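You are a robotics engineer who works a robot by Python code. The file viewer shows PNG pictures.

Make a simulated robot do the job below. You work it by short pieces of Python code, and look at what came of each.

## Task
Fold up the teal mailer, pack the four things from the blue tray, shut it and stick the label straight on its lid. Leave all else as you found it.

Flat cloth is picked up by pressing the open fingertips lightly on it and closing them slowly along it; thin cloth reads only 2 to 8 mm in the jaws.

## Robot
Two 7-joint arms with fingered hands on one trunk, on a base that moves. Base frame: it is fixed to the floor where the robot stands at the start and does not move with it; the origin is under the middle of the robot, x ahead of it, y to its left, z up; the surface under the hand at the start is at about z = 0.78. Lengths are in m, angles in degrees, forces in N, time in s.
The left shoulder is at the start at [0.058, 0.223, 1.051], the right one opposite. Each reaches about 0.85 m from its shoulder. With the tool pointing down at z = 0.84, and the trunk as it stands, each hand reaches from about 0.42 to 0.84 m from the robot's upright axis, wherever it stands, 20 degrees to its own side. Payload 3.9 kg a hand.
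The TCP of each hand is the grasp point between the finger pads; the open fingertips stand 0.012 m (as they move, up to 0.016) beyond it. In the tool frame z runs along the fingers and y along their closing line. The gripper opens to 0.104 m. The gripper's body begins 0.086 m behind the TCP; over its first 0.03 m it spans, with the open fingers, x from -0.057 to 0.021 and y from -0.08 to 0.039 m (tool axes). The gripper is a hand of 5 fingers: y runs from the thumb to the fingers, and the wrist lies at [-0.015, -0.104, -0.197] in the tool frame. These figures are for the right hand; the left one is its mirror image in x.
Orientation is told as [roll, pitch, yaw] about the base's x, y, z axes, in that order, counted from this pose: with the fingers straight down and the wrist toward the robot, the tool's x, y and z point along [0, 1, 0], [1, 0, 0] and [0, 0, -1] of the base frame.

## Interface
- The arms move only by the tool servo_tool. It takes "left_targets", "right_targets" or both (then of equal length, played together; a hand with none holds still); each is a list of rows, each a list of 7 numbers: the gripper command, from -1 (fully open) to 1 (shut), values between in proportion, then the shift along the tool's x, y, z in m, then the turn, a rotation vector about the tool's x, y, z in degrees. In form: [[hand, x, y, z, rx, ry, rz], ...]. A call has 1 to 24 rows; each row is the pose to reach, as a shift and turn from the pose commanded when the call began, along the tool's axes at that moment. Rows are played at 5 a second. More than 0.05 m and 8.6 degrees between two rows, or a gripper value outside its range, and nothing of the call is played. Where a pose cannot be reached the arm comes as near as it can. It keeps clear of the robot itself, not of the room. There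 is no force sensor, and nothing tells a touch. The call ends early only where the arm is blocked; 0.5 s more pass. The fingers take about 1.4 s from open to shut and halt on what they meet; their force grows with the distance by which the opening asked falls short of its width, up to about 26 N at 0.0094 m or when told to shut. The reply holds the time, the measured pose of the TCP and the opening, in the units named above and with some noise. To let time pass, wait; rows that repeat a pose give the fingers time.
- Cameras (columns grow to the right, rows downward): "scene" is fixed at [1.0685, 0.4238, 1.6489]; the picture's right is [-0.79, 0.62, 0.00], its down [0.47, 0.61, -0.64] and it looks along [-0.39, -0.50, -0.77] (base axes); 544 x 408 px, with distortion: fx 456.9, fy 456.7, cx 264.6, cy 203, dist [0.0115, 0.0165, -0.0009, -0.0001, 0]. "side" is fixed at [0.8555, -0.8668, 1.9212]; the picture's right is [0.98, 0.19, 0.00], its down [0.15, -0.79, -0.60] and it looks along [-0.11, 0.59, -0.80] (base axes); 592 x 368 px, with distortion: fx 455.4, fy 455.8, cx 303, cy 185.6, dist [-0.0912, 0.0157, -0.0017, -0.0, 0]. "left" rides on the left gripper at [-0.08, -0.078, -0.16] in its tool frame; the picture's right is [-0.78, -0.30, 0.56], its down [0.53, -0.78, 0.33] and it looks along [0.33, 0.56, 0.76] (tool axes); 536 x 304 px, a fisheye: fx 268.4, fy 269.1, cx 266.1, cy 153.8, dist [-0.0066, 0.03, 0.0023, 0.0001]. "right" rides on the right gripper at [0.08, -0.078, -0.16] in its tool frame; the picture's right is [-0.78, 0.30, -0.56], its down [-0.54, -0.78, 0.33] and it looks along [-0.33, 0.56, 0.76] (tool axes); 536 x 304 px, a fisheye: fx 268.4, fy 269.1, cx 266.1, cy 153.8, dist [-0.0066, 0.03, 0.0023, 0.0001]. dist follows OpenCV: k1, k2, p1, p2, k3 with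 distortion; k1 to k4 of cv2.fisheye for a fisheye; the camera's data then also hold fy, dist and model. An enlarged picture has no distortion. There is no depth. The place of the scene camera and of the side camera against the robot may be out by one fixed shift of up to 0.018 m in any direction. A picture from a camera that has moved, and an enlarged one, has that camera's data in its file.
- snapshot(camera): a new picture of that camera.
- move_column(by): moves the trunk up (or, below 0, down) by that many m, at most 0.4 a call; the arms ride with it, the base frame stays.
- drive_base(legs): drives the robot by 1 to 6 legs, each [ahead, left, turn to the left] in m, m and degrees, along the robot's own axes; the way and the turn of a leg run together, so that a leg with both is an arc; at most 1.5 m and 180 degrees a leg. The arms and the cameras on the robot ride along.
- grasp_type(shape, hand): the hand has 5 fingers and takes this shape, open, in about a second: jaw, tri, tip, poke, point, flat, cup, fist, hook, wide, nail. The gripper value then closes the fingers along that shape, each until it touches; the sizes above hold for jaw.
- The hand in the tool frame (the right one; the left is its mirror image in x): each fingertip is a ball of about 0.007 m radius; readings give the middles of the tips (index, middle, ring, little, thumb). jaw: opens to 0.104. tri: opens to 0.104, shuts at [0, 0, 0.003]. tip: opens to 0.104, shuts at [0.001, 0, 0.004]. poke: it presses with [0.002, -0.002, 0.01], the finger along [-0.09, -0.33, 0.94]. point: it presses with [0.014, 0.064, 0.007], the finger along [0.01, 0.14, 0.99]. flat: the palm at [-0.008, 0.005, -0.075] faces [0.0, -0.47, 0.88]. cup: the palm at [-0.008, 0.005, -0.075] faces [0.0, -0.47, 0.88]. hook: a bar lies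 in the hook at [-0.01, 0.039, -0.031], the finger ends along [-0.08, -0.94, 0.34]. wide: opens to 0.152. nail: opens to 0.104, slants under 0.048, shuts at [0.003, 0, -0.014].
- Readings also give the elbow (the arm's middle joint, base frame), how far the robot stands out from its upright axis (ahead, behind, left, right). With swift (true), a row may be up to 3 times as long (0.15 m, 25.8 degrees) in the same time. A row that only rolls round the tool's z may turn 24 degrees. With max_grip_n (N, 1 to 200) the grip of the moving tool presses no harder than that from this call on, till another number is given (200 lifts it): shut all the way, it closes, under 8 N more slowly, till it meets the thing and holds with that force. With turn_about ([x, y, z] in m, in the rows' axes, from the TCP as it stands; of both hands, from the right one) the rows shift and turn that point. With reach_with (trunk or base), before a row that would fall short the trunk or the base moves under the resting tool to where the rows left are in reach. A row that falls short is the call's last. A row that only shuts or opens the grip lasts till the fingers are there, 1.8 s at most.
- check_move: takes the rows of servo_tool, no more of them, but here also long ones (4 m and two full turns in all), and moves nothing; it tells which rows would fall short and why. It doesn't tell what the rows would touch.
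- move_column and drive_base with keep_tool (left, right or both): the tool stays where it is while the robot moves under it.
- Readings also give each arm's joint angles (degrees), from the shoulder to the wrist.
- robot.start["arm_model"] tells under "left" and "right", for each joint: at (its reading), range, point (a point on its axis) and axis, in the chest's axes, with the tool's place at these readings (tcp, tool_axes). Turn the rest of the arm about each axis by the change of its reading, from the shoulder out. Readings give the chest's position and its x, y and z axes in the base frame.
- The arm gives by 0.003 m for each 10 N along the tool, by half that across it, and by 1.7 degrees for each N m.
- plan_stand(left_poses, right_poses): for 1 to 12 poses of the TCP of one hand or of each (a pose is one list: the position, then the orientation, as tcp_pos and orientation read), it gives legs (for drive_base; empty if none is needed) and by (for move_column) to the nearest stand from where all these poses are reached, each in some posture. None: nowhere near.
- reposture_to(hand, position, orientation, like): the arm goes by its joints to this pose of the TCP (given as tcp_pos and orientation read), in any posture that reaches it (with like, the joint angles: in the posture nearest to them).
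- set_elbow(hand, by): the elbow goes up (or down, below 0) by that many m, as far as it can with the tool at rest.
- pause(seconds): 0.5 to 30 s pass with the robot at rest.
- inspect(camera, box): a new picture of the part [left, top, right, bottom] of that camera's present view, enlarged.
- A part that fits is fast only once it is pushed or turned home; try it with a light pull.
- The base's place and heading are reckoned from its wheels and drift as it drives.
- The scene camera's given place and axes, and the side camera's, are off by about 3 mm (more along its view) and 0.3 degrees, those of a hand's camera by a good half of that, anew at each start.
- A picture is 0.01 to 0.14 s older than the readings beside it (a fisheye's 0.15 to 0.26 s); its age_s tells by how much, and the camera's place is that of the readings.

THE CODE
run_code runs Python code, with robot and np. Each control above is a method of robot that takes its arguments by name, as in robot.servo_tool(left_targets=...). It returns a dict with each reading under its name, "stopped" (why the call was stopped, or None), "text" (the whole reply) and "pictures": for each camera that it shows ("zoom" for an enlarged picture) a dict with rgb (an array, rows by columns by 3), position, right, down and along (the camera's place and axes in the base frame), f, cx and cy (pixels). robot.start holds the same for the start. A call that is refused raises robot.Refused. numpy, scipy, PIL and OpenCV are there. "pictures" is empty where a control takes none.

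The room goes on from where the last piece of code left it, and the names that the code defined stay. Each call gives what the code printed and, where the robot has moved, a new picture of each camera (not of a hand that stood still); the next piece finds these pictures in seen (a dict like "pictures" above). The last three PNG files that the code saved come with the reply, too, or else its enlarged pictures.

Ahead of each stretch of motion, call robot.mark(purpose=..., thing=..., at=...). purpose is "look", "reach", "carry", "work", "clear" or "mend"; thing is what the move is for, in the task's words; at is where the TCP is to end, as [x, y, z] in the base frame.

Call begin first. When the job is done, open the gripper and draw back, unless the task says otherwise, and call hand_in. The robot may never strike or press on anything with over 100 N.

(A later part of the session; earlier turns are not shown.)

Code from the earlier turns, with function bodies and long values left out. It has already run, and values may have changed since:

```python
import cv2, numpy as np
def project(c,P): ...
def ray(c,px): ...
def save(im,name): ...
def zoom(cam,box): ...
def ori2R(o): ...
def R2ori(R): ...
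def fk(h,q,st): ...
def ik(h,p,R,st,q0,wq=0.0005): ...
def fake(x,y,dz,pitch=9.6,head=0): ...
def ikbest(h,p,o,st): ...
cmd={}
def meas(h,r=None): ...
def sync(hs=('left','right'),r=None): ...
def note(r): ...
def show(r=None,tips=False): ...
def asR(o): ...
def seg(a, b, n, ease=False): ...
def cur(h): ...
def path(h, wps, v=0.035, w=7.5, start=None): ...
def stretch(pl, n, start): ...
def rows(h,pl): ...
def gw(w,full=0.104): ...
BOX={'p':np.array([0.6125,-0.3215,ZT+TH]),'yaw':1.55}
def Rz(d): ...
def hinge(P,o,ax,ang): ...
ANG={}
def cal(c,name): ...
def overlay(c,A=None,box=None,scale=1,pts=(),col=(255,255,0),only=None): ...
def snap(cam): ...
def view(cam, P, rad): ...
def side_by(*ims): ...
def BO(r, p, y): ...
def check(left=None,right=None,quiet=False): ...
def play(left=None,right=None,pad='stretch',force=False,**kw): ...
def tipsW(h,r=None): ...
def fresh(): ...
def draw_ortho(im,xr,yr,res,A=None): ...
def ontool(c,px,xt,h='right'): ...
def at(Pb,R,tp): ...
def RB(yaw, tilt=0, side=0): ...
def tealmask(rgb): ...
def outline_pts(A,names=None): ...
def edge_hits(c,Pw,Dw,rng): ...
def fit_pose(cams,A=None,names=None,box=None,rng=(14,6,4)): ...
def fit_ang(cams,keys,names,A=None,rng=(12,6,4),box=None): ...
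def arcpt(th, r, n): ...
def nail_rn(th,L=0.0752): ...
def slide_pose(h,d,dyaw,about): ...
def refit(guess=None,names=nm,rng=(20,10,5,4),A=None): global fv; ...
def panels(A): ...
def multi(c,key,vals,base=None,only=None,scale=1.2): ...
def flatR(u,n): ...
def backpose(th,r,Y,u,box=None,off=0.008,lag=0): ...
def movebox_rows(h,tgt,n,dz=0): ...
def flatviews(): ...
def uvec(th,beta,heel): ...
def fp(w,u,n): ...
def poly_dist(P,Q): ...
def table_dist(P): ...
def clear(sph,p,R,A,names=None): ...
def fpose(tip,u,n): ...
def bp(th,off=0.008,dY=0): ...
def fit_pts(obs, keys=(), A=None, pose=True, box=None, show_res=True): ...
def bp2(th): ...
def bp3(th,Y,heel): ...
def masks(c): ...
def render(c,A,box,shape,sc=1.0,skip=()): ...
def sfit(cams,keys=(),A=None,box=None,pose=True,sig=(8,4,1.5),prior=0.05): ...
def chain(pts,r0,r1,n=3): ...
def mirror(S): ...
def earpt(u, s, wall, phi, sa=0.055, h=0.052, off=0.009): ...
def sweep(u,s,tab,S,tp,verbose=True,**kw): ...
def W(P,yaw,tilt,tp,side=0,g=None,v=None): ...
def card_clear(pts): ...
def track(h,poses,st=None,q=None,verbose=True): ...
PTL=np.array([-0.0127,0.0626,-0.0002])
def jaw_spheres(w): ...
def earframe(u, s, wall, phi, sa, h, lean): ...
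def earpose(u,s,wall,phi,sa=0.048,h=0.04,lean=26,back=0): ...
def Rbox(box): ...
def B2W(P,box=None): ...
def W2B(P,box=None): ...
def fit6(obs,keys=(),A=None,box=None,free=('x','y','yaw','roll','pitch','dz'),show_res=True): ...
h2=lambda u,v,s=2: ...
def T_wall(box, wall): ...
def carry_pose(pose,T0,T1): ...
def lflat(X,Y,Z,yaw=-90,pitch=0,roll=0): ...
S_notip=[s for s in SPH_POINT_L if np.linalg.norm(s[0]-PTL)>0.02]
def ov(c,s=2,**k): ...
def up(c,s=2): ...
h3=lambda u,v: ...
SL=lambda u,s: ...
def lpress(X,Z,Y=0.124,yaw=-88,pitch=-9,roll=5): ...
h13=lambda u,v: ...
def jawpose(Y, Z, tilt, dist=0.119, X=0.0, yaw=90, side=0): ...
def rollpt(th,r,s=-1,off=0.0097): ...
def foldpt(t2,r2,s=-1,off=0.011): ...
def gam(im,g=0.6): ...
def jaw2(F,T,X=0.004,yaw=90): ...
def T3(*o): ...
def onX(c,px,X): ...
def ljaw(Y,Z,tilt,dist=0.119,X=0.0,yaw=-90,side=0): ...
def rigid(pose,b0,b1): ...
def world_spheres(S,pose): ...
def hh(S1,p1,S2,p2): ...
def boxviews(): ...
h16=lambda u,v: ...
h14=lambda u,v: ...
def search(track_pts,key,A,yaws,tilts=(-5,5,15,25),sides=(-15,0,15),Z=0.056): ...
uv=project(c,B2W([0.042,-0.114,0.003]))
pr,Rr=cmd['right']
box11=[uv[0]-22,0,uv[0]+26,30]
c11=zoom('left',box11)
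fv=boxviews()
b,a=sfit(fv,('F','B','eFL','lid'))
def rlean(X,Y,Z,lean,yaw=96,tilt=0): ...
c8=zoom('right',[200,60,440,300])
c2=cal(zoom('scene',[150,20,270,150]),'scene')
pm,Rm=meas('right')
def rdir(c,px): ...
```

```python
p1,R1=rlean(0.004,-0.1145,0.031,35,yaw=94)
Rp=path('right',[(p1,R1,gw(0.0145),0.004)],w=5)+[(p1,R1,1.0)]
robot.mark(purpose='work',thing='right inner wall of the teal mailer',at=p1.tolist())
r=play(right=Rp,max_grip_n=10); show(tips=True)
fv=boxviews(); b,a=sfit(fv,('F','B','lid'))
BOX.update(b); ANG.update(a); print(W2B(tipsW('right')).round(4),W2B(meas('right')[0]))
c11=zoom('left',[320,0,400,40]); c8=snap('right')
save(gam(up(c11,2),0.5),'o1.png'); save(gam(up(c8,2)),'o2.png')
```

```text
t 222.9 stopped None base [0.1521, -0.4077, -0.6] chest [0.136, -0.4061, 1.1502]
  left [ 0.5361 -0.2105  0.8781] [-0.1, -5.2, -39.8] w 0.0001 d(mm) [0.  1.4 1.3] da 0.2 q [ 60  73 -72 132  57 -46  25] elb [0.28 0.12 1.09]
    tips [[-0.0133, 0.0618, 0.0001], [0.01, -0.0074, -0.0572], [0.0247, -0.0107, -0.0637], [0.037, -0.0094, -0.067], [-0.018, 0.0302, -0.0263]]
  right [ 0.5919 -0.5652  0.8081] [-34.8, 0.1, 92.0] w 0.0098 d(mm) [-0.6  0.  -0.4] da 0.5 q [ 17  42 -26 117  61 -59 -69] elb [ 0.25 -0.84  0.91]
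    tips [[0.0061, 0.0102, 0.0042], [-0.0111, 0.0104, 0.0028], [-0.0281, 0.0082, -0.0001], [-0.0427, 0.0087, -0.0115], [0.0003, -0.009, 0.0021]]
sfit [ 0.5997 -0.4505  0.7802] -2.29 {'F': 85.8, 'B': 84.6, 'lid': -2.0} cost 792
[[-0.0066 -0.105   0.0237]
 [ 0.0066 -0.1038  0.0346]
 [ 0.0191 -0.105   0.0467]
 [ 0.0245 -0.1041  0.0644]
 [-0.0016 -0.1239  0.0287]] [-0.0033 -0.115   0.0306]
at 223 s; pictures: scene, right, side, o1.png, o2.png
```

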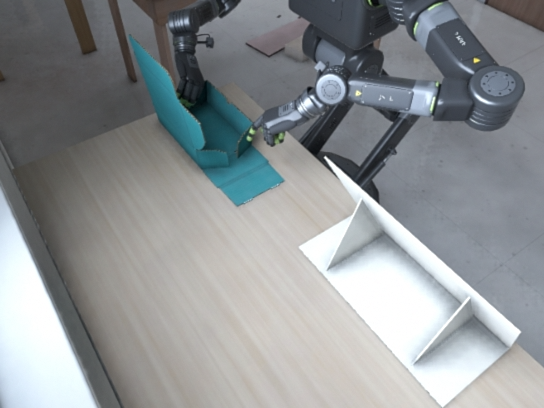

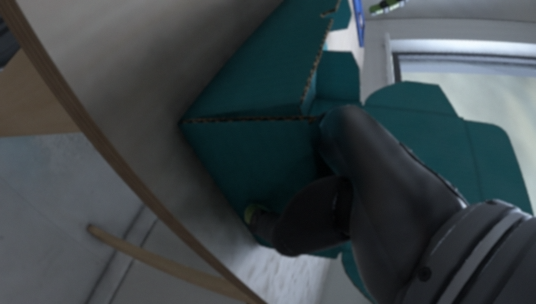

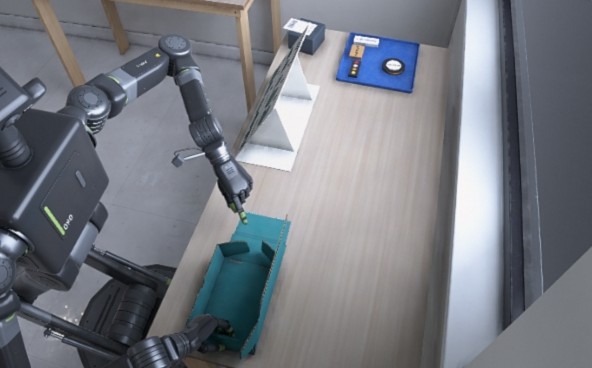

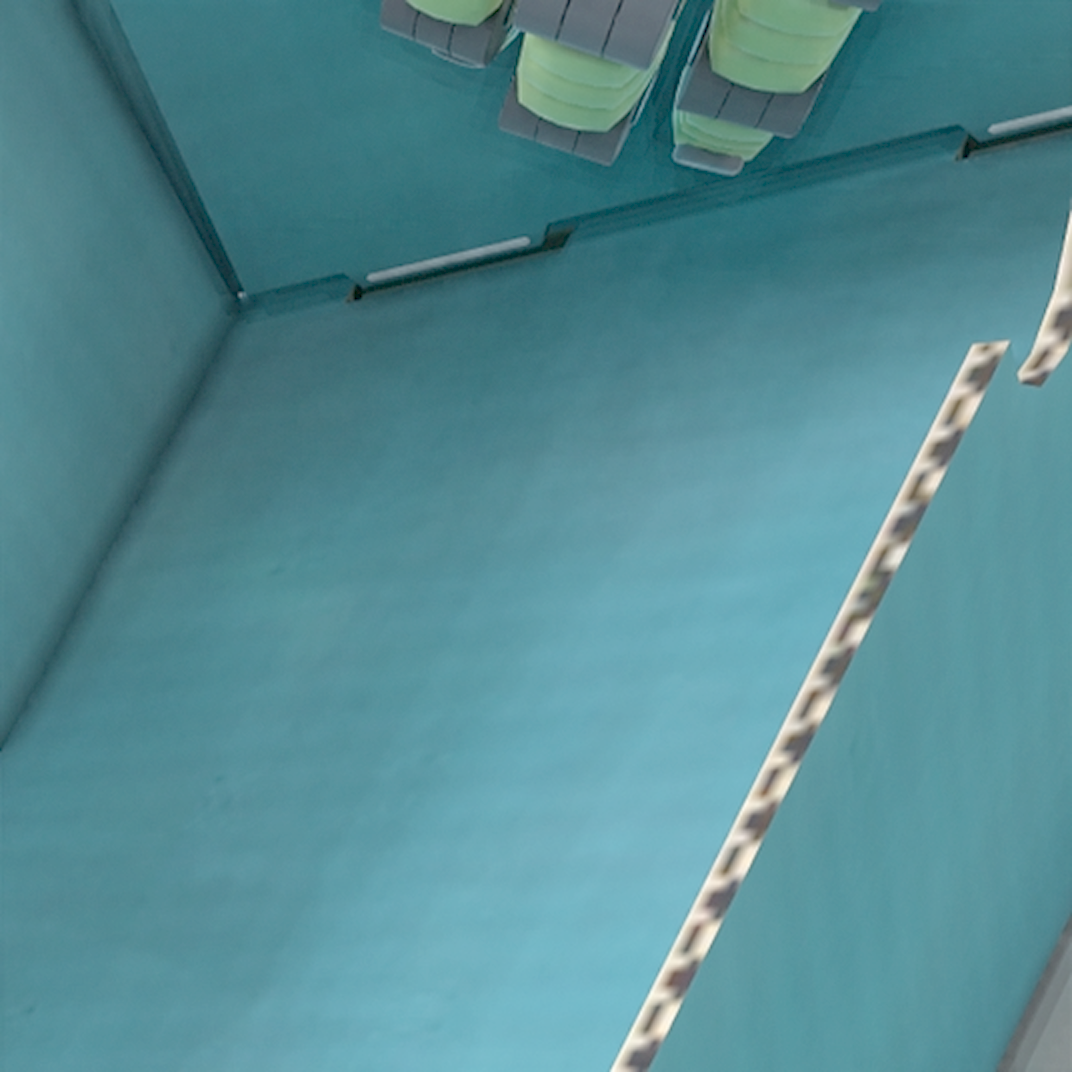

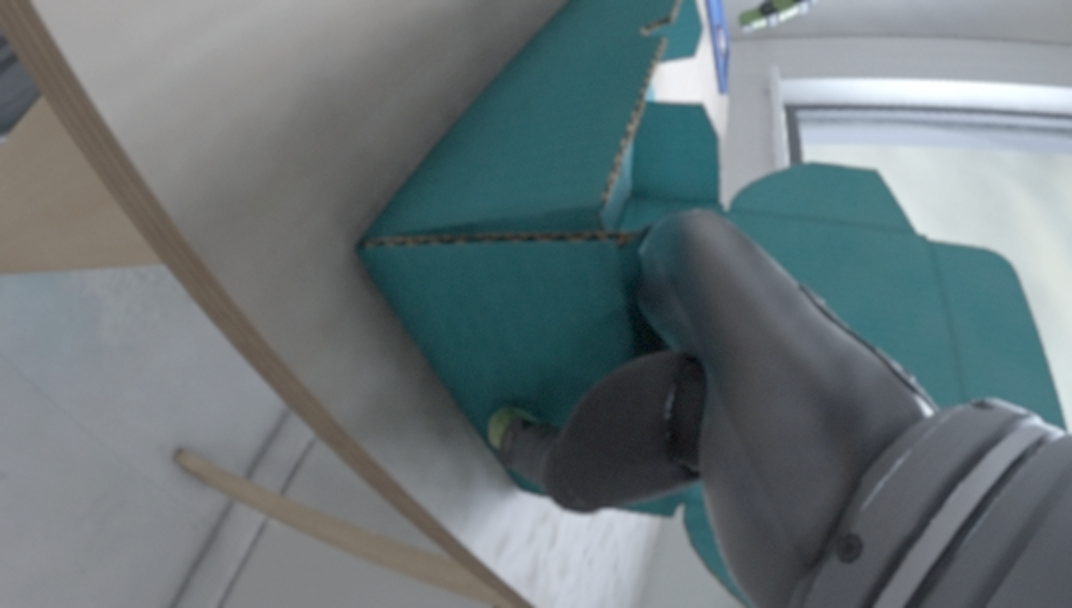

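```python
p1,R1=cmd['right']
Rp=path('right',[(p1+[0,0,-0.016],R1,1.0,0.0035)])
robot.mark(purpose='work',thing='top of the right side wall of the teal mailer',at=Rp[-1][0].tolist())
r=play(right=Rp); show(tips=True); print(W2B(tipsW('right')).round(4),W2B(meas('right')[0]))
c11=zoom('left',[320,0,400,40]); c8=zoom('right',[260,80,360,180])
save(side_by(gam(up(c11,1.5),0.5),gam(up(c8,1.5),0.5)),'o1.png')
```

```text
t 224.2 stopped None base [0.152, -0.4077, -0.6] chest [0.1351, -0.4076, 1.1508]
  left [ 0.535  -0.2115  0.8786] [-0.1, -5.3, -39.8] w 0.0001 d(mm) [-1.1  0.4  1.8] da 0.3 q [ 60  73 -72 132  57 -46  25] elb [0.28 0.12 1.1 ]
    tips [[-0.0133, 0.0618, 0.0001], [0.01, -0.0074, -0.0572], [0.0247, -0.0107, -0.0637], [0.037, -0.0094, -0.067], [-0.018, 0.0302, -0.0263]]
  right [ 0.5924 -0.5646  0.8023] [-35.5, -0.2, 91.7] w 0.0092 d(mm) [-0.1  0.6  9.8] da 0.5 q [ 17  41 -26 116  60 -58 -70] elb [ 0.25 -0.84  0.91]
    tips [[0.0058, 0.01, 0.0037], [-0.0114, 0.0097, 0.0025], [-0.0281, 0.0082, -0.0001], [-0.0427, 0.0087, -0.0115], [-0.002, -0.0103, 0.002]]
[[-0.006  -0.1045  0.0185]
 [ 0.0072 -0.1039  0.0294]
 [ 0.0194 -0.1046  0.0412]
 [ 0.0246 -0.1038  0.059 ]
 [ 0.0007 -0.1244  0.0243]] [-0.0028 -0.1143  0.0248]
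at 224 s; pictures: scene, right, side, o1.png
```

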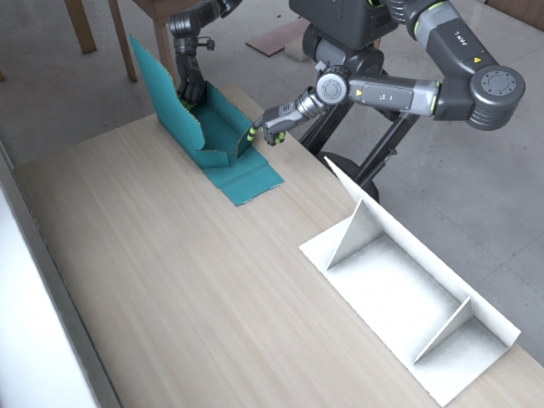

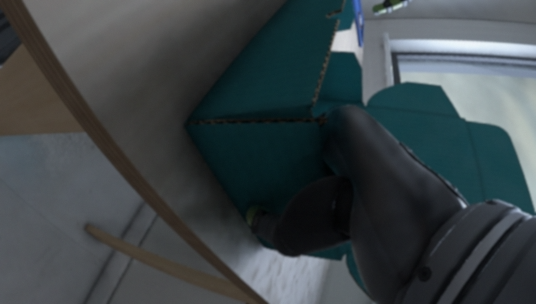

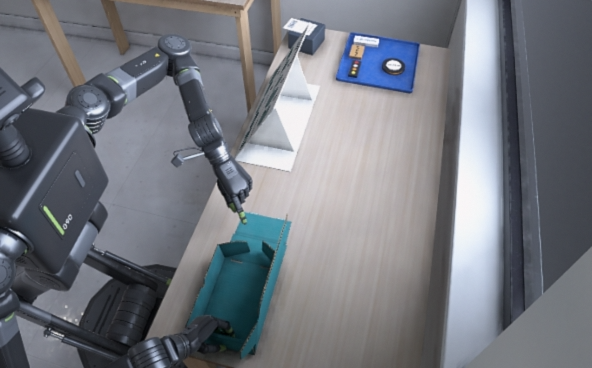

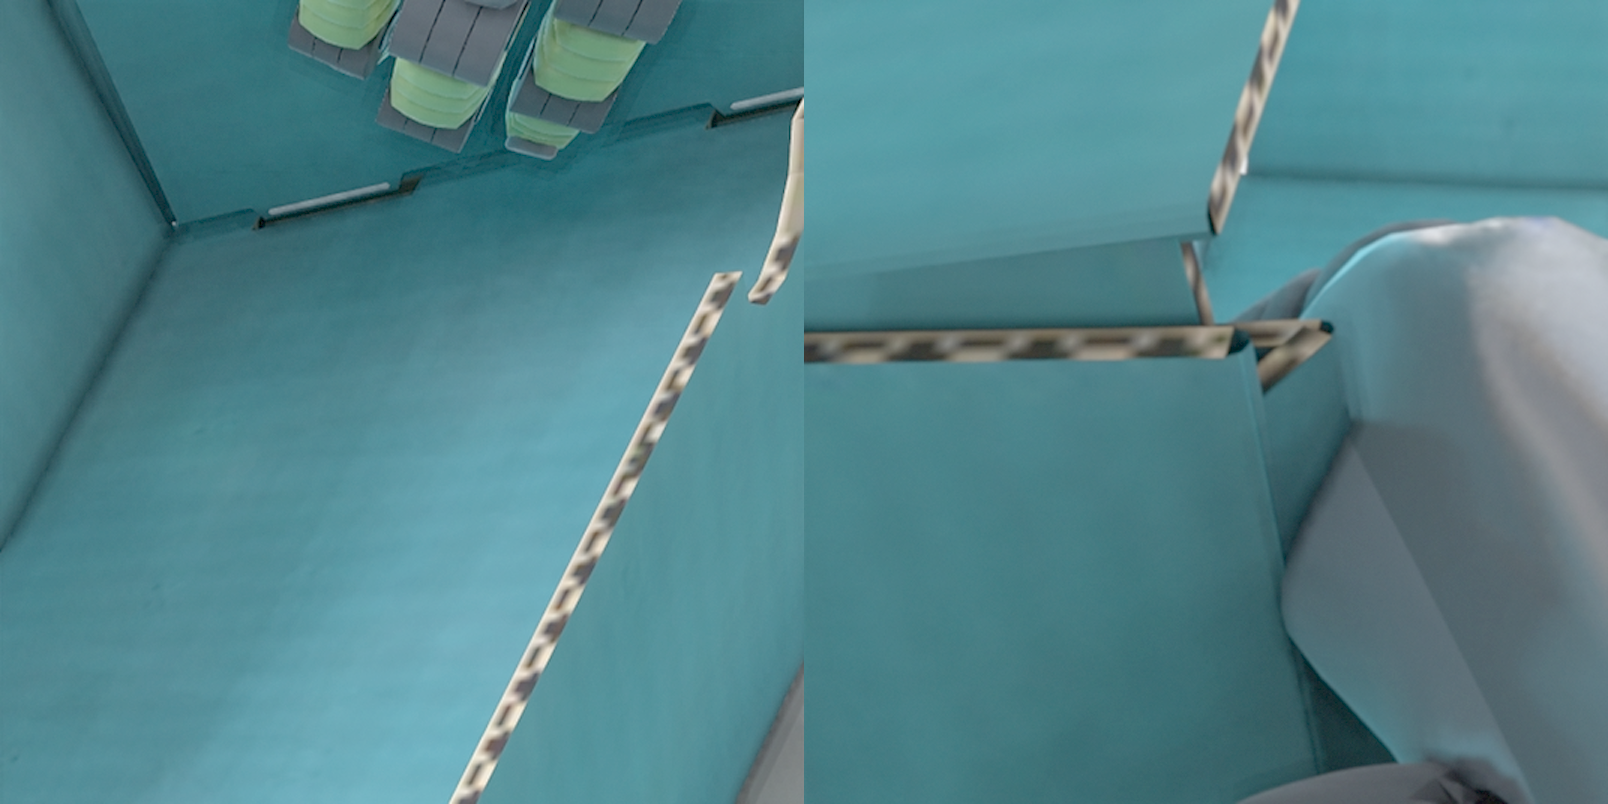

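```python
A={**ANG,'F':84,'B':84,'eFL':70,'eBL':48}
Ra=RB(-45,5); Rb=RB(-90,10); Rm_=RB(-68,8)
tab=[(0.034,0.197,0.06,Ra,0.025,48,70),(0.036,0.12,0.055,Ra,0.016,100,70),(0.042,0.09,0.054,Ra,0.013,135,70),(0.056,0.066,0.054,Ra,0.01,163,70),(0.038,0.098,0.056,Ra,0.019,125,70),(0.024,0.142,0.06,RB(-55,6),0.024,85,70),
     (-0.002,0.168,0.06,RB(-72,8),0.025,85,70),(-0.036,0.152,0.056,Rb,0.02,85,70),(-0.037,0.115,0.054,Rb,0.016,85,105),(-0.043,0.09,0.054,Rb,0.013,85,135),(-0.058,0.066,0.054,Rb,0.01,85,165),(-0.04,0.098,0.056,Rb,0.019,85,125),(-0.034,0.137,0.06,Rb,0.02,85,86)]
wp=[]; ok=True
for X,Y,Z,R,v,eb,ef in tab:
    p=at([X,Y,Z],R,PTL); wp.append((p,R,None,v)); c=clear(S_notip,p,R,{**A,'eBL':eb,'eFL':ef},names=('wL','lid','eFL','F','B','eBL','tuck'))
    print((X,Y),{k:v for k,v in c.items() if v<12}); ok&=min(c.values())>=2
track('left',wp[::2]); Lp=path('left',wp,w=8); print(len(Lp),ok)
```

```text
(0.034, 0.197) {}
(0.036, 0.12) {'eFL': 9, 'eBL': 8}
(0.042, 0.09) {'eFL': 9, 'eBL': 9}
(0.056, 0.066) {'eBL': 11, 'wL': 10}
(0.038, 0.098) {'eFL': 7, 'eBL': 10}
(0.024, 0.142) {}
(-0.002, 0.168) {}
(-0.036, 0.152) {}
(-0.037, 0.115) {'eFL': 9}
(-0.043, 0.09) {'eFL': 10, 'eBL': 9}
(-0.058, 0.066) {'eFL': 10}
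(-0.04, 0.098) {'eFL': 10}
(-0.034, 0.137) {}
  e 0.000 0.0 [ 61.  64. -74. 110.  73. -40.  -1.] elb [0.32 0.1  1.06] wr [ 0.54 -0.1   1.02] card 0.067
  e 0.000 0.0 [ 60.  48. -74. 111.  55. -49.  18.] elb [0.38 0.05 1.02] wr [ 0.54 -0.21  1.01] card 0.098
  e 0.000 0.0 [ 60.  49. -74. 112.  55. -48.  17.] elb [0.37 0.05 1.03] wr [ 0.54 -0.2   1.02] card 0.099
  e 0.000 0.0 [ 50.  56. -57. 100.  98. -55. -47.] elb [0.33 0.08 1.02] wr [ 0.58 -0.09  1.01] card 0.037
  e 0.000 0.0 [ 52.  47. -59.  95. 103. -64. -61.] elb [0.36 0.05 1.  ] wr [ 0.6  -0.14  1.  ] card 0.052
  e 0.000 0.0 [ 52.  44. -61. 101.  97. -60. -52.] elb [0.37 0.03 0.99] wr [ 0.58 -0.18  1.  ] card 0.078
  e 0.000 0.0 [ 52.  49. -57.  94. 105. -66. -64.] elb [0.35 0.05 1.01] wr [ 0.61 -0.11  1.  ] card 0.040
38 True
at 224 s; pictures: none, as the robot has not moved
```

```python
p1,R1=cmd['right']
robot.mark(purpose='work',thing='left ears of the teal mailer',at=Lp[-1][0].tolist())
r=play(Lp,[(p1+[0,0,0.003],R1,1.0)],pad='hold'); show()
ANG.update({'eFL':85,'eBL':85})
fv=boxviews(); b,a=sfit(fv,('F','B','lid'))
BOX.update(b); ANG.update(a)
c1=cal(zoom('scene',[130,70,300,215]),'scene'); c2=cal(zoom('side',[170,200,310,368]),'side'); c7=snap('left')
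save(ov(c1,2),'o1.png'); save(ov(c2,2),'o2.png'); save(ov(c7,2),'o3.png')
```

```text
t 233.4 stopped None base [0.1521, -0.4077, -0.6] chest [0.1354, -0.4062, 1.152]
  left [ 0.5853 -0.2515  0.8294] [0.3, -10.2, -92.5] w 0.0961 d(mm) [-1.1 -0.3  3. ] da 0.4 q [ 62  53 -72  94 114 -59 -67] elb [0.36 0.06 1.04]
  right [ 0.5932 -0.5648  0.8001] [-35.2, -0.1, 91.8] w 0.008 d(mm) [0.7 0.4 4.6] da 0.3 q [ 17  41 -26 116  60 -58 -70] elb [ 0.25 -0.84  0.91]
sfit [ 0.6006 -0.4506  0.7802] -2.38 {'F': 85.9, 'B': 84.7, 'lid': -1.8} cost 1018
at 233 s; pictures: scene, left, side, o1.png, o2.png, o3.png
```

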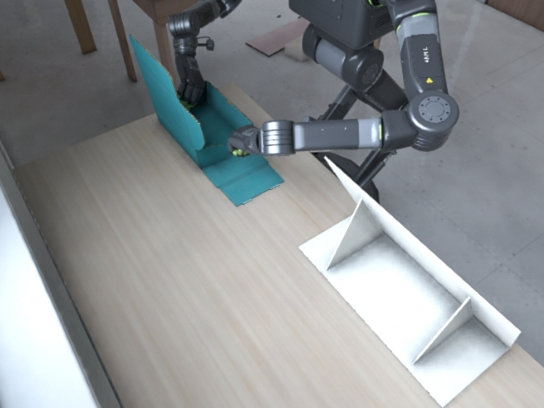

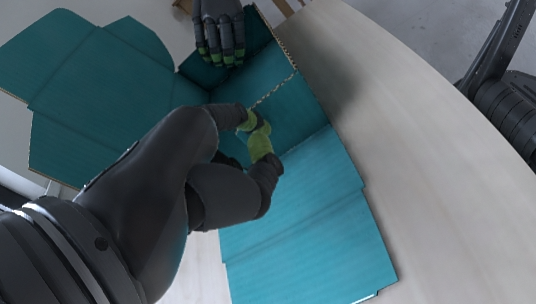

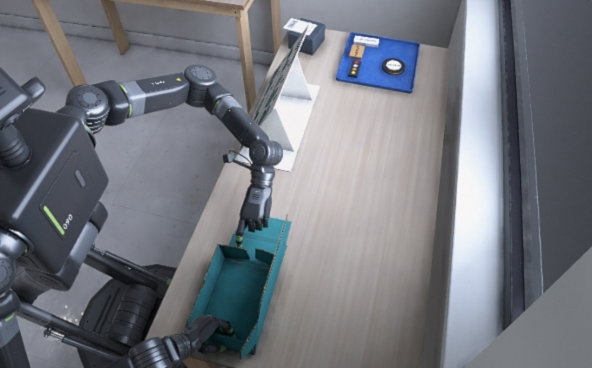

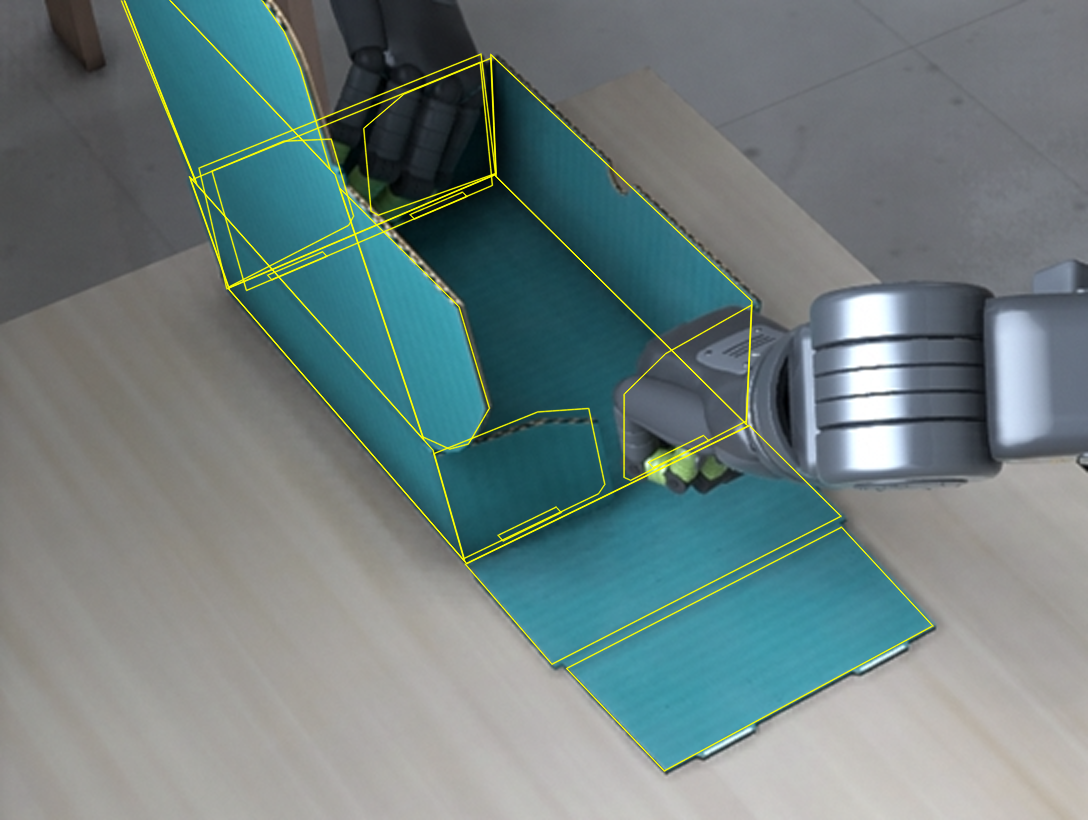

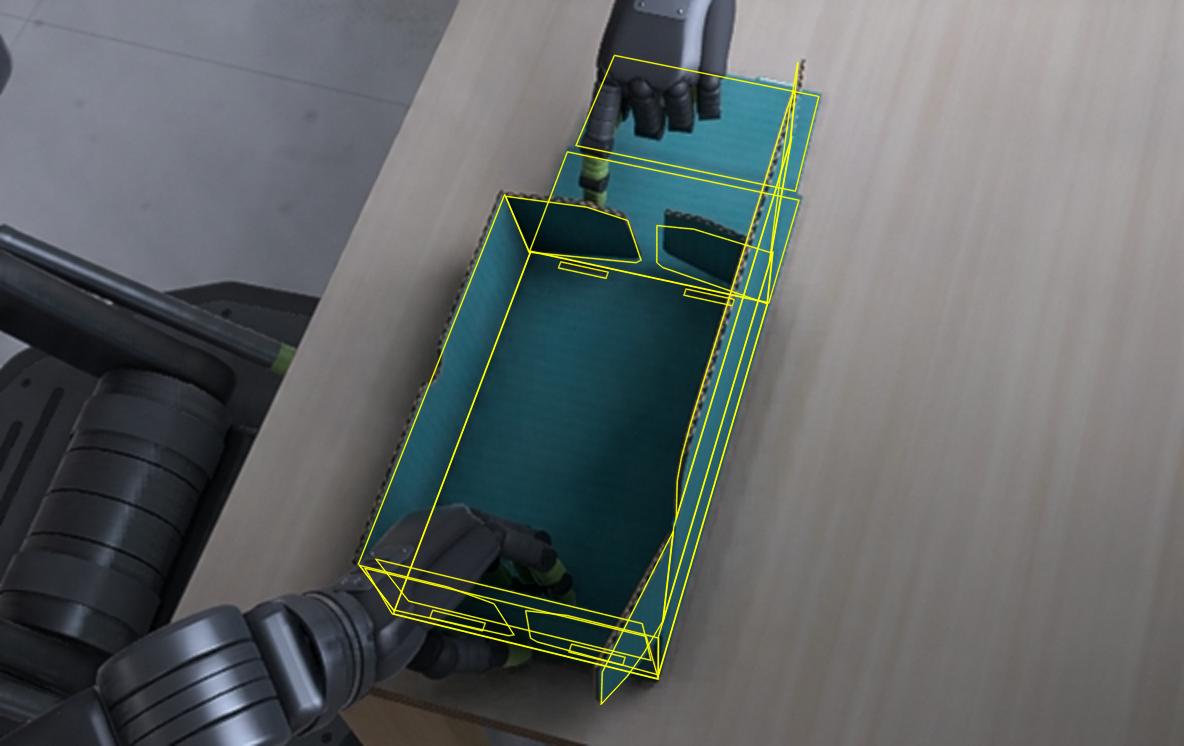

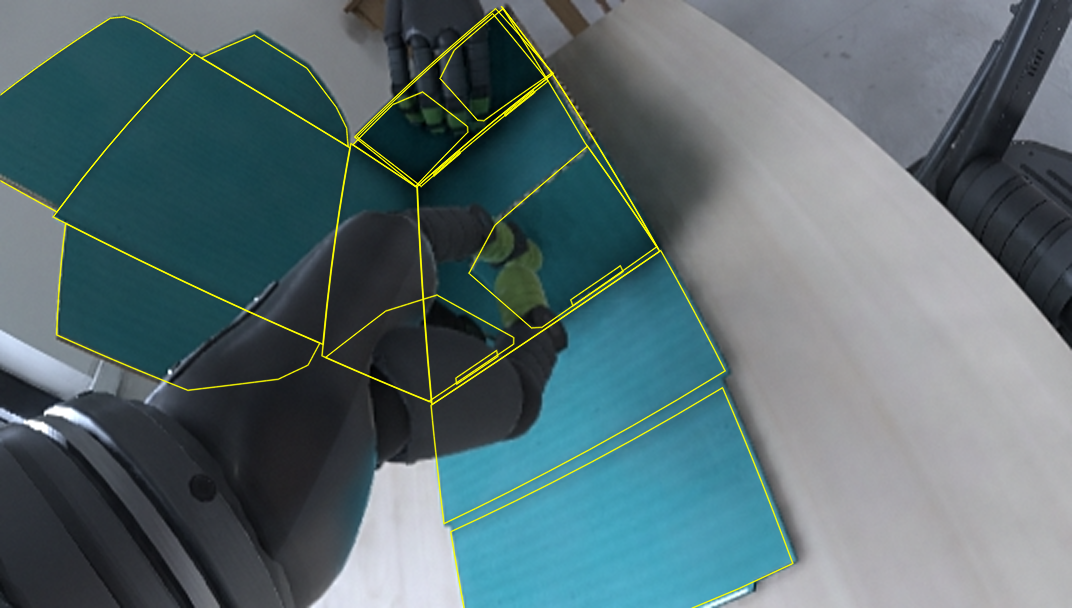

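```python
c=snap('left'); uv=project(c,B2W([0.0,-0.114,0.003])); print(uv)
c11=zoom('left',[uv[0]-36,uv[1]-36,uv[0]+36,uv[1]+36]); c8=zoom('right',[260,80,360,180])
save(side_by(gam(up(c11,1.8),0.45),gam(up(c8,1.5),0.5)),'o1.png'); show(tips=True)
```

```text
[240.5403  66.4438]
t 233.4 stopped None base [0.1521, -0.4077, -0.6] chest [0.1354, -0.4062, 1.152]
  left [ 0.5853 -0.2515  0.8294] [0.3, -10.2, -92.5] w 0.0961 d(mm) [-1.1 -0.3  3. ] da 0.4 q [ 62  53 -72  94 114 -59 -67] elb [0.36 0.06 1.04]
    tips [[-0.0141, 0.0622, -0.0001], [0.01, -0.0074, -0.0572], [0.0247, -0.0107, -0.0637], [0.037, -0.0094, -0.067], [-0.018, 0.0302, -0.0263]]
  right [ 0.5932 -0.5648  0.8001] [-35.2, -0.1, 91.8] w 0.008 d(mm) [0.7 0.4 4.6] da 0.3 q [ 17  41 -26 116  60 -58 -70] elb [ 0.25 -0.84  0.91]
    tips [[0.0058, 0.01, 0.0037], [-0.0114, 0.0097, 0.0025], [-0.0266, 0.0094, -0.0001], [-0.0427, 0.0087, -0.0115], [-0.0005, -0.0099, 0.0017]]
at 233 s; pictures: o1.png
```

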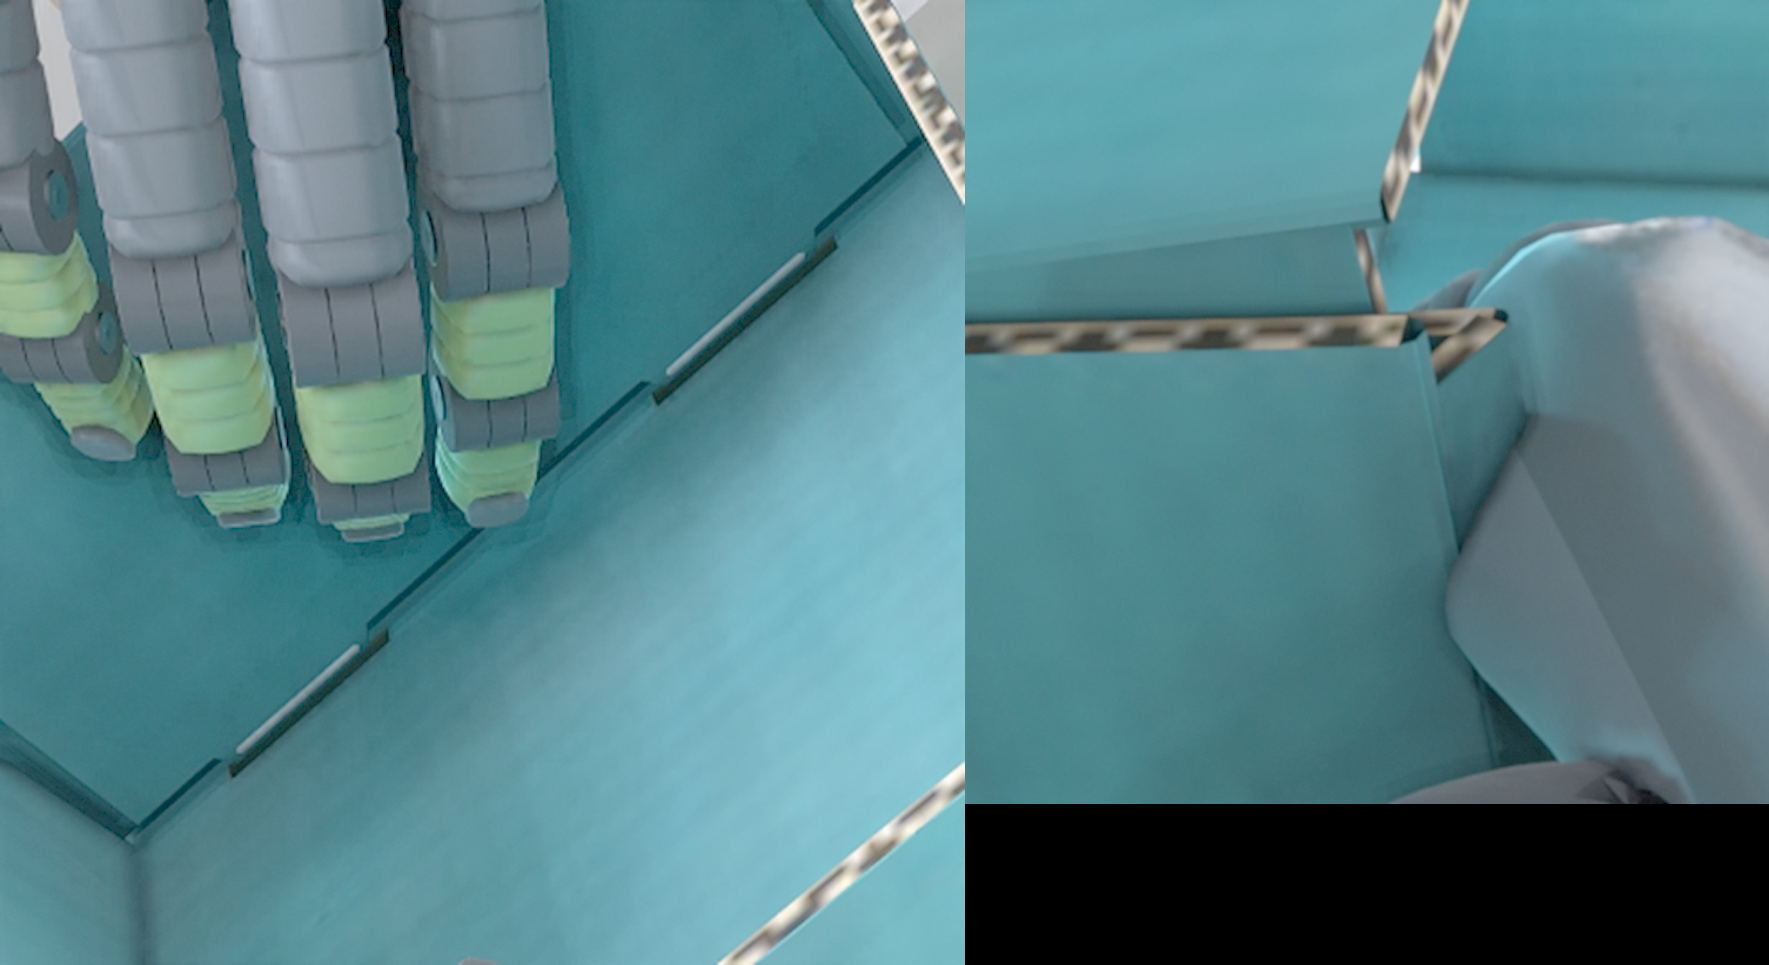

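```python
c6=cal(zoom('side',[215,235,295,285]),'side'); c5=cal(zoom('scene',[190,130,250,175]),'scene'); c7=zoom('left',[200,50,340,190])
save(side_by(ov(c5,1.5),ov(c6,1.5)),'o1.png'); save(gam(ov(c7,1.6),0.7),'o2.png')
```

```text
at 233 s; pictures: o1.png, o2.png
```

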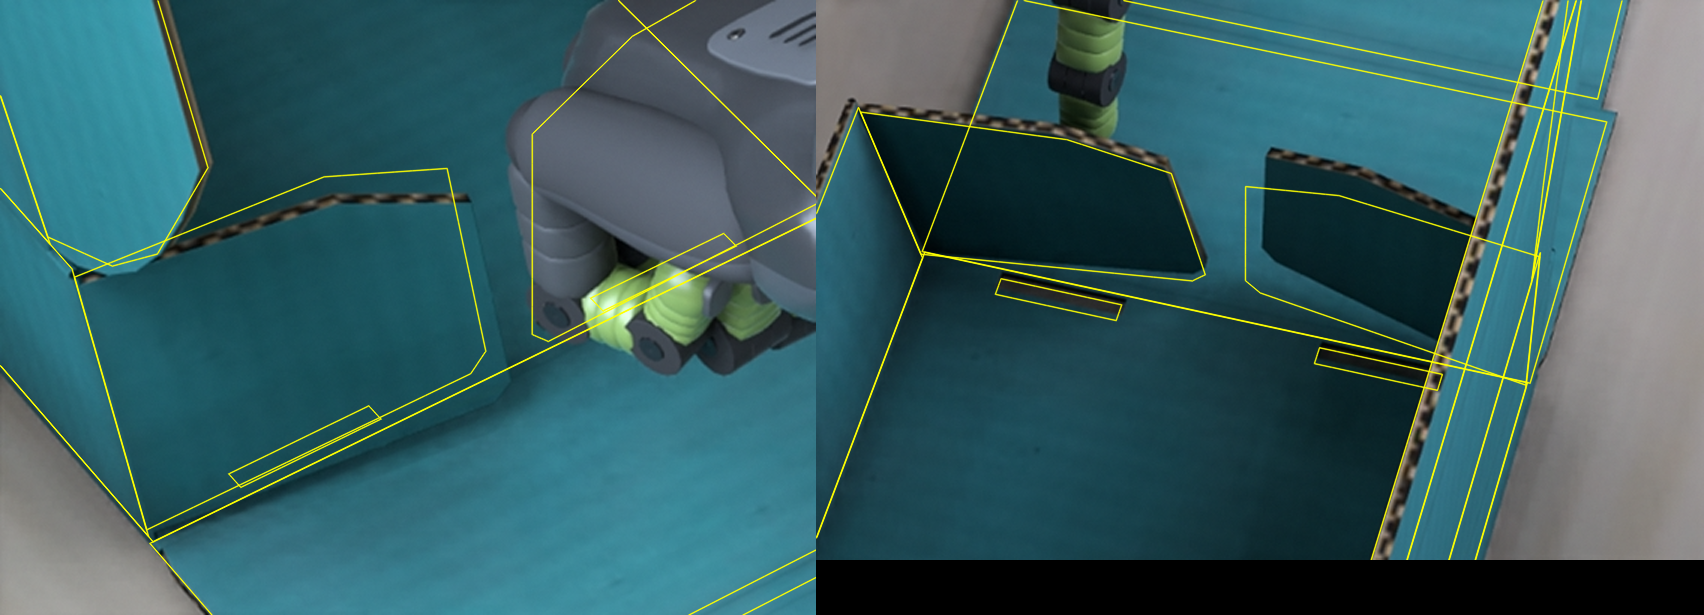

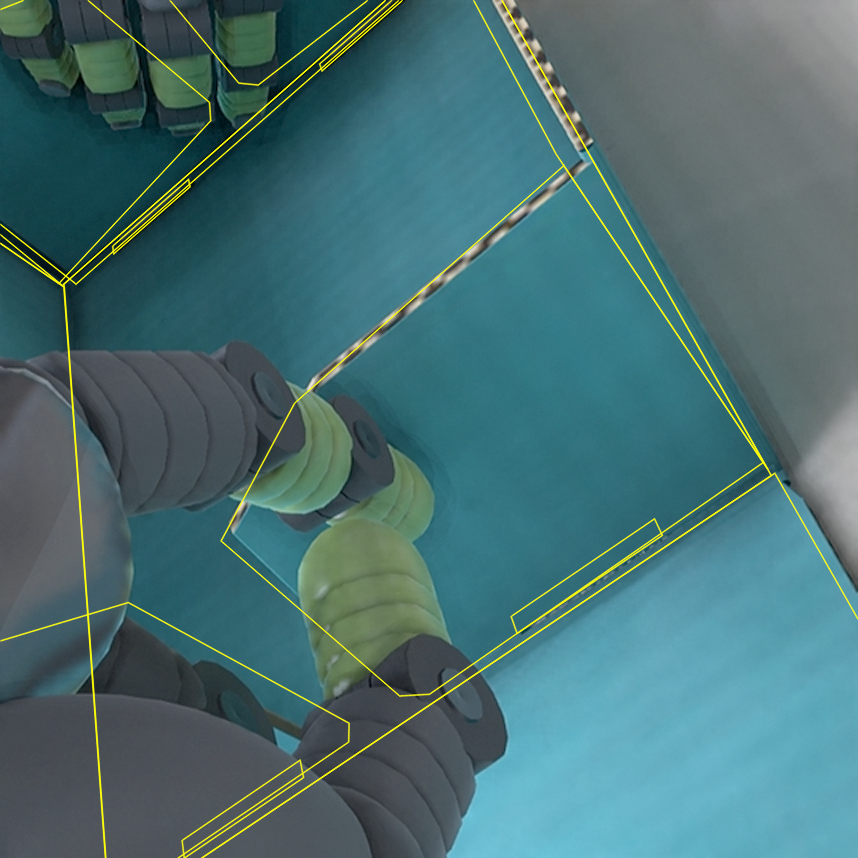

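```python
h15=lambda u,v:h2(u,v,1.5)
for k,o in [('rear corner',[(c5,h15(335,199)),(c6,h15(1355-816,172))]),('rear tip',[(c5,h15(468,198)),(c6,h15(1270-816,152))]),
            ('front tip',[(c7,h16(233,530)),(c6,h15(1169-816,160))]),('front root',[(c7,h16(586,164)),(c6,h15(862-816,108))]),('front corner',[(c7,h16(303,396)),(c6,h15(1065-816,131))])]:
    print(k,W2B(T3(*o)).round(4))
print(W2B(tipsW('left'))[0], W2B(cmd['left'][0]+cmd['left'][1]@PTL))
print('finger seen',W2B(T3((c7,h16(405,497)),(c6,h15(1088-816,128)))))
```

```text
rear corner [0.037  0.1293 0.0764]
rear tip [0.0126 0.1347 0.0672]
front tip [-0.0112  0.1266  0.0661]
front root [-0.086   0.1197  0.0741]
front corner [-0.035   0.1239  0.0758]
[-0.0378  0.1371  0.0629] [-0.0351  0.1371  0.06  ]
finger seen [-0.0363  0.1348  0.0575]
at 233 s; pictures: none, as the robot has not moved
```

```python
OFFL=np.array([0.002,0,-0.003])
def LT(X,Y,Z,R,v): return (at(np.array([X,Y,Z])+OFFL,R,PTL),R,None,v)
Rb=RB(-80,3)
wp=[LT(-0.039,0.137,0.090,Rb,0.016),LT(-0.041,0.1255,0.091,Rb,0.012),LT(-0.041,0.1255,0.083,Rb,0.008),LT(-0.0335,0.1265,0.0745,Rb,0.004)]
Lp=path('left',wp)
print({k:v for k,v in clear(S_notip,Lp[-1][0],Lp[-1][1],ANG).items() if v<15})
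pm,Rm=meas('right'); p1,R1=cmd['right']
robot.mark(purpose='work',thing='front wall of the teal mailer',at=Lp[-1][0].tolist())
r=play(Lp,path('right',[(np.r_[p1[:2],pm[2]+0.001],R1,1.0,0.003)]),pad='hold'); show(); print(W2B(tipsW('left'))[0])
c8=zoom('right',[260,80,360,180]); c7=zoom('left',[200,50,340,190])
save(side_by(gam(up(c7,1.4),0.7),gam(up(c8,1.4),0.5)),'o1.png')
```

```text
{}
t 235.4 stopped None base [0.1521, -0.4076, -0.6] chest [0.1366, -0.4064, 1.1498]
  left [ 0.5795 -0.2616  0.851 ] [0.0, -4.2, -82.4] w 0.0 d(mm) [ 0.8 -2.3  5.5] da 1.2 q [ 68  55 -77 105 101 -53 -44] elb [0.36 0.07 1.07]
  right [ 0.593  -0.5649  0.8008] [-34.8, -0.1, 91.9] w 0.0078 d(mm) [ 0.5  0.3 -0.3] da 0.4 q [ 17  41 -26 116  60 -58 -69] elb [ 0.25 -0.84  0.91]
[-0.0308  0.1213  0.079 ]
at 236 s; pictures: scene, left, side, o1.png
```

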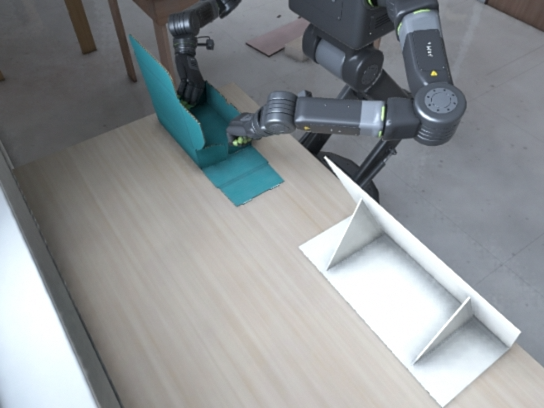

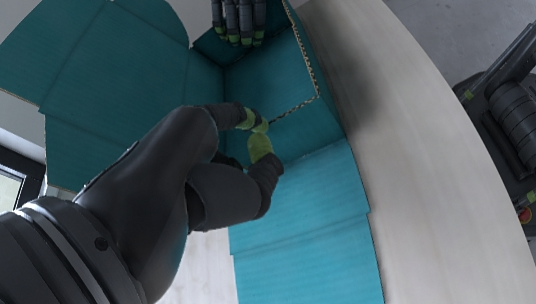

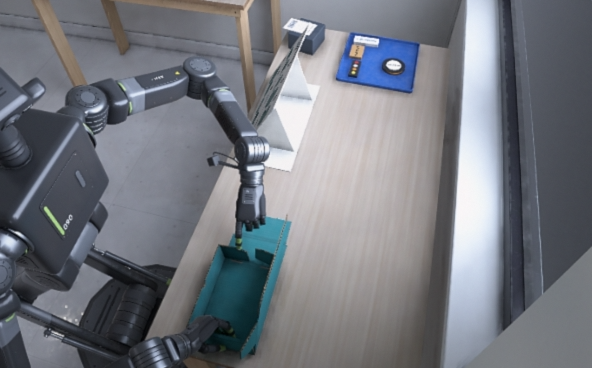

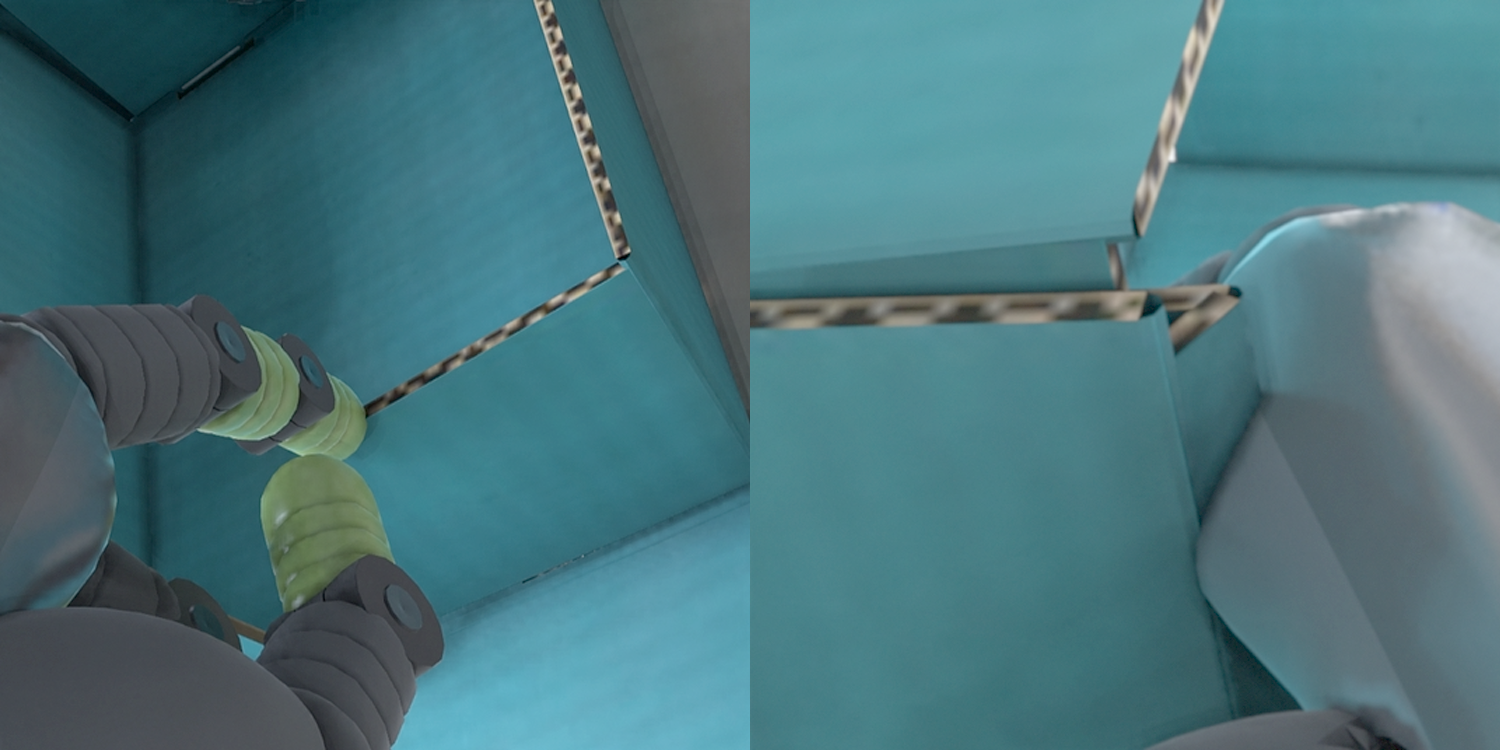

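```python
Ra=RB(-50,3)
wp=[LT(-0.031,0.1265,0.072,Rb,0.004),LT(-0.031,0.1265,0.09,Rb,0.01),LT(0.005,0.129,0.096,RB(-65,3),0.02),LT(0.043,0.1295,0.092,Ra,0.02),LT(0.043,0.1295,0.0835,Ra,0.008),LT(0.031,0.1325,0.072,Ra,0.0042)]
Lp=path('left',wp,w=8)
cl=[min(clear(S_notip,q[0],q[1],ANG,names=('wL','lid','B')).values()) for q in Lp]; print(cl)
assert min(cl)>3
robot.mark(purpose='work',thing='back wall of the teal mailer',at=Lp[-1][0].tolist())
r=play(Lp); show(); print(W2B(tipsW('left'))[0])
c8=zoom('right',[260,80,360,180]); c7=zoom('left',[200,50,340,190])
save(side_by(gam(up(c7,1.4),0.7),gam(up(c8,1.4),0.5)),'o1.png')
fv=boxviews(); b,a=sfit(fv,('F','B','lid'))
c2=cal(zoom('side',[170,200,310,368]),'side'); save(ov(c2,2,A={**ANG,'F':90,'B':90}),'o2.png')
```

```text
[52, 53, 53, 43, 35, 26, 20, 20, 19, 21, 23, 25, 27, 29]
t 238.9 stopped None base [0.1521, -0.4077, -0.6] chest [0.1368, -0.4067, 1.1505]
  left [ 0.6135 -0.2638  0.8502] [-0.1, -4.5, -52.2] w 0.0 d(mm) [ 2.5 -1.5  7.2] da 1.5 q [ 69  56 -80 111  71 -44   4] elb [0.36 0.07 1.07]
  right [ 0.5931 -0.565   0.8007] [-34.8, 0.0, 91.8] w 0.0083 d(mm) [ 0.6  0.2 -0.4] da 0.3 q [ 17  41 -26 116  60 -58 -69] elb [ 0.25 -0.84  0.91]
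[0.0363 0.1292 0.0785]
sfit [ 0.6005 -0.4508  0.7802] -2.36 {'F': 87.8, 'B': 90.9, 'lid': -2.2} cost 1059
at 239 s; pictures: scene, left, side, o1.png, o2.png
```

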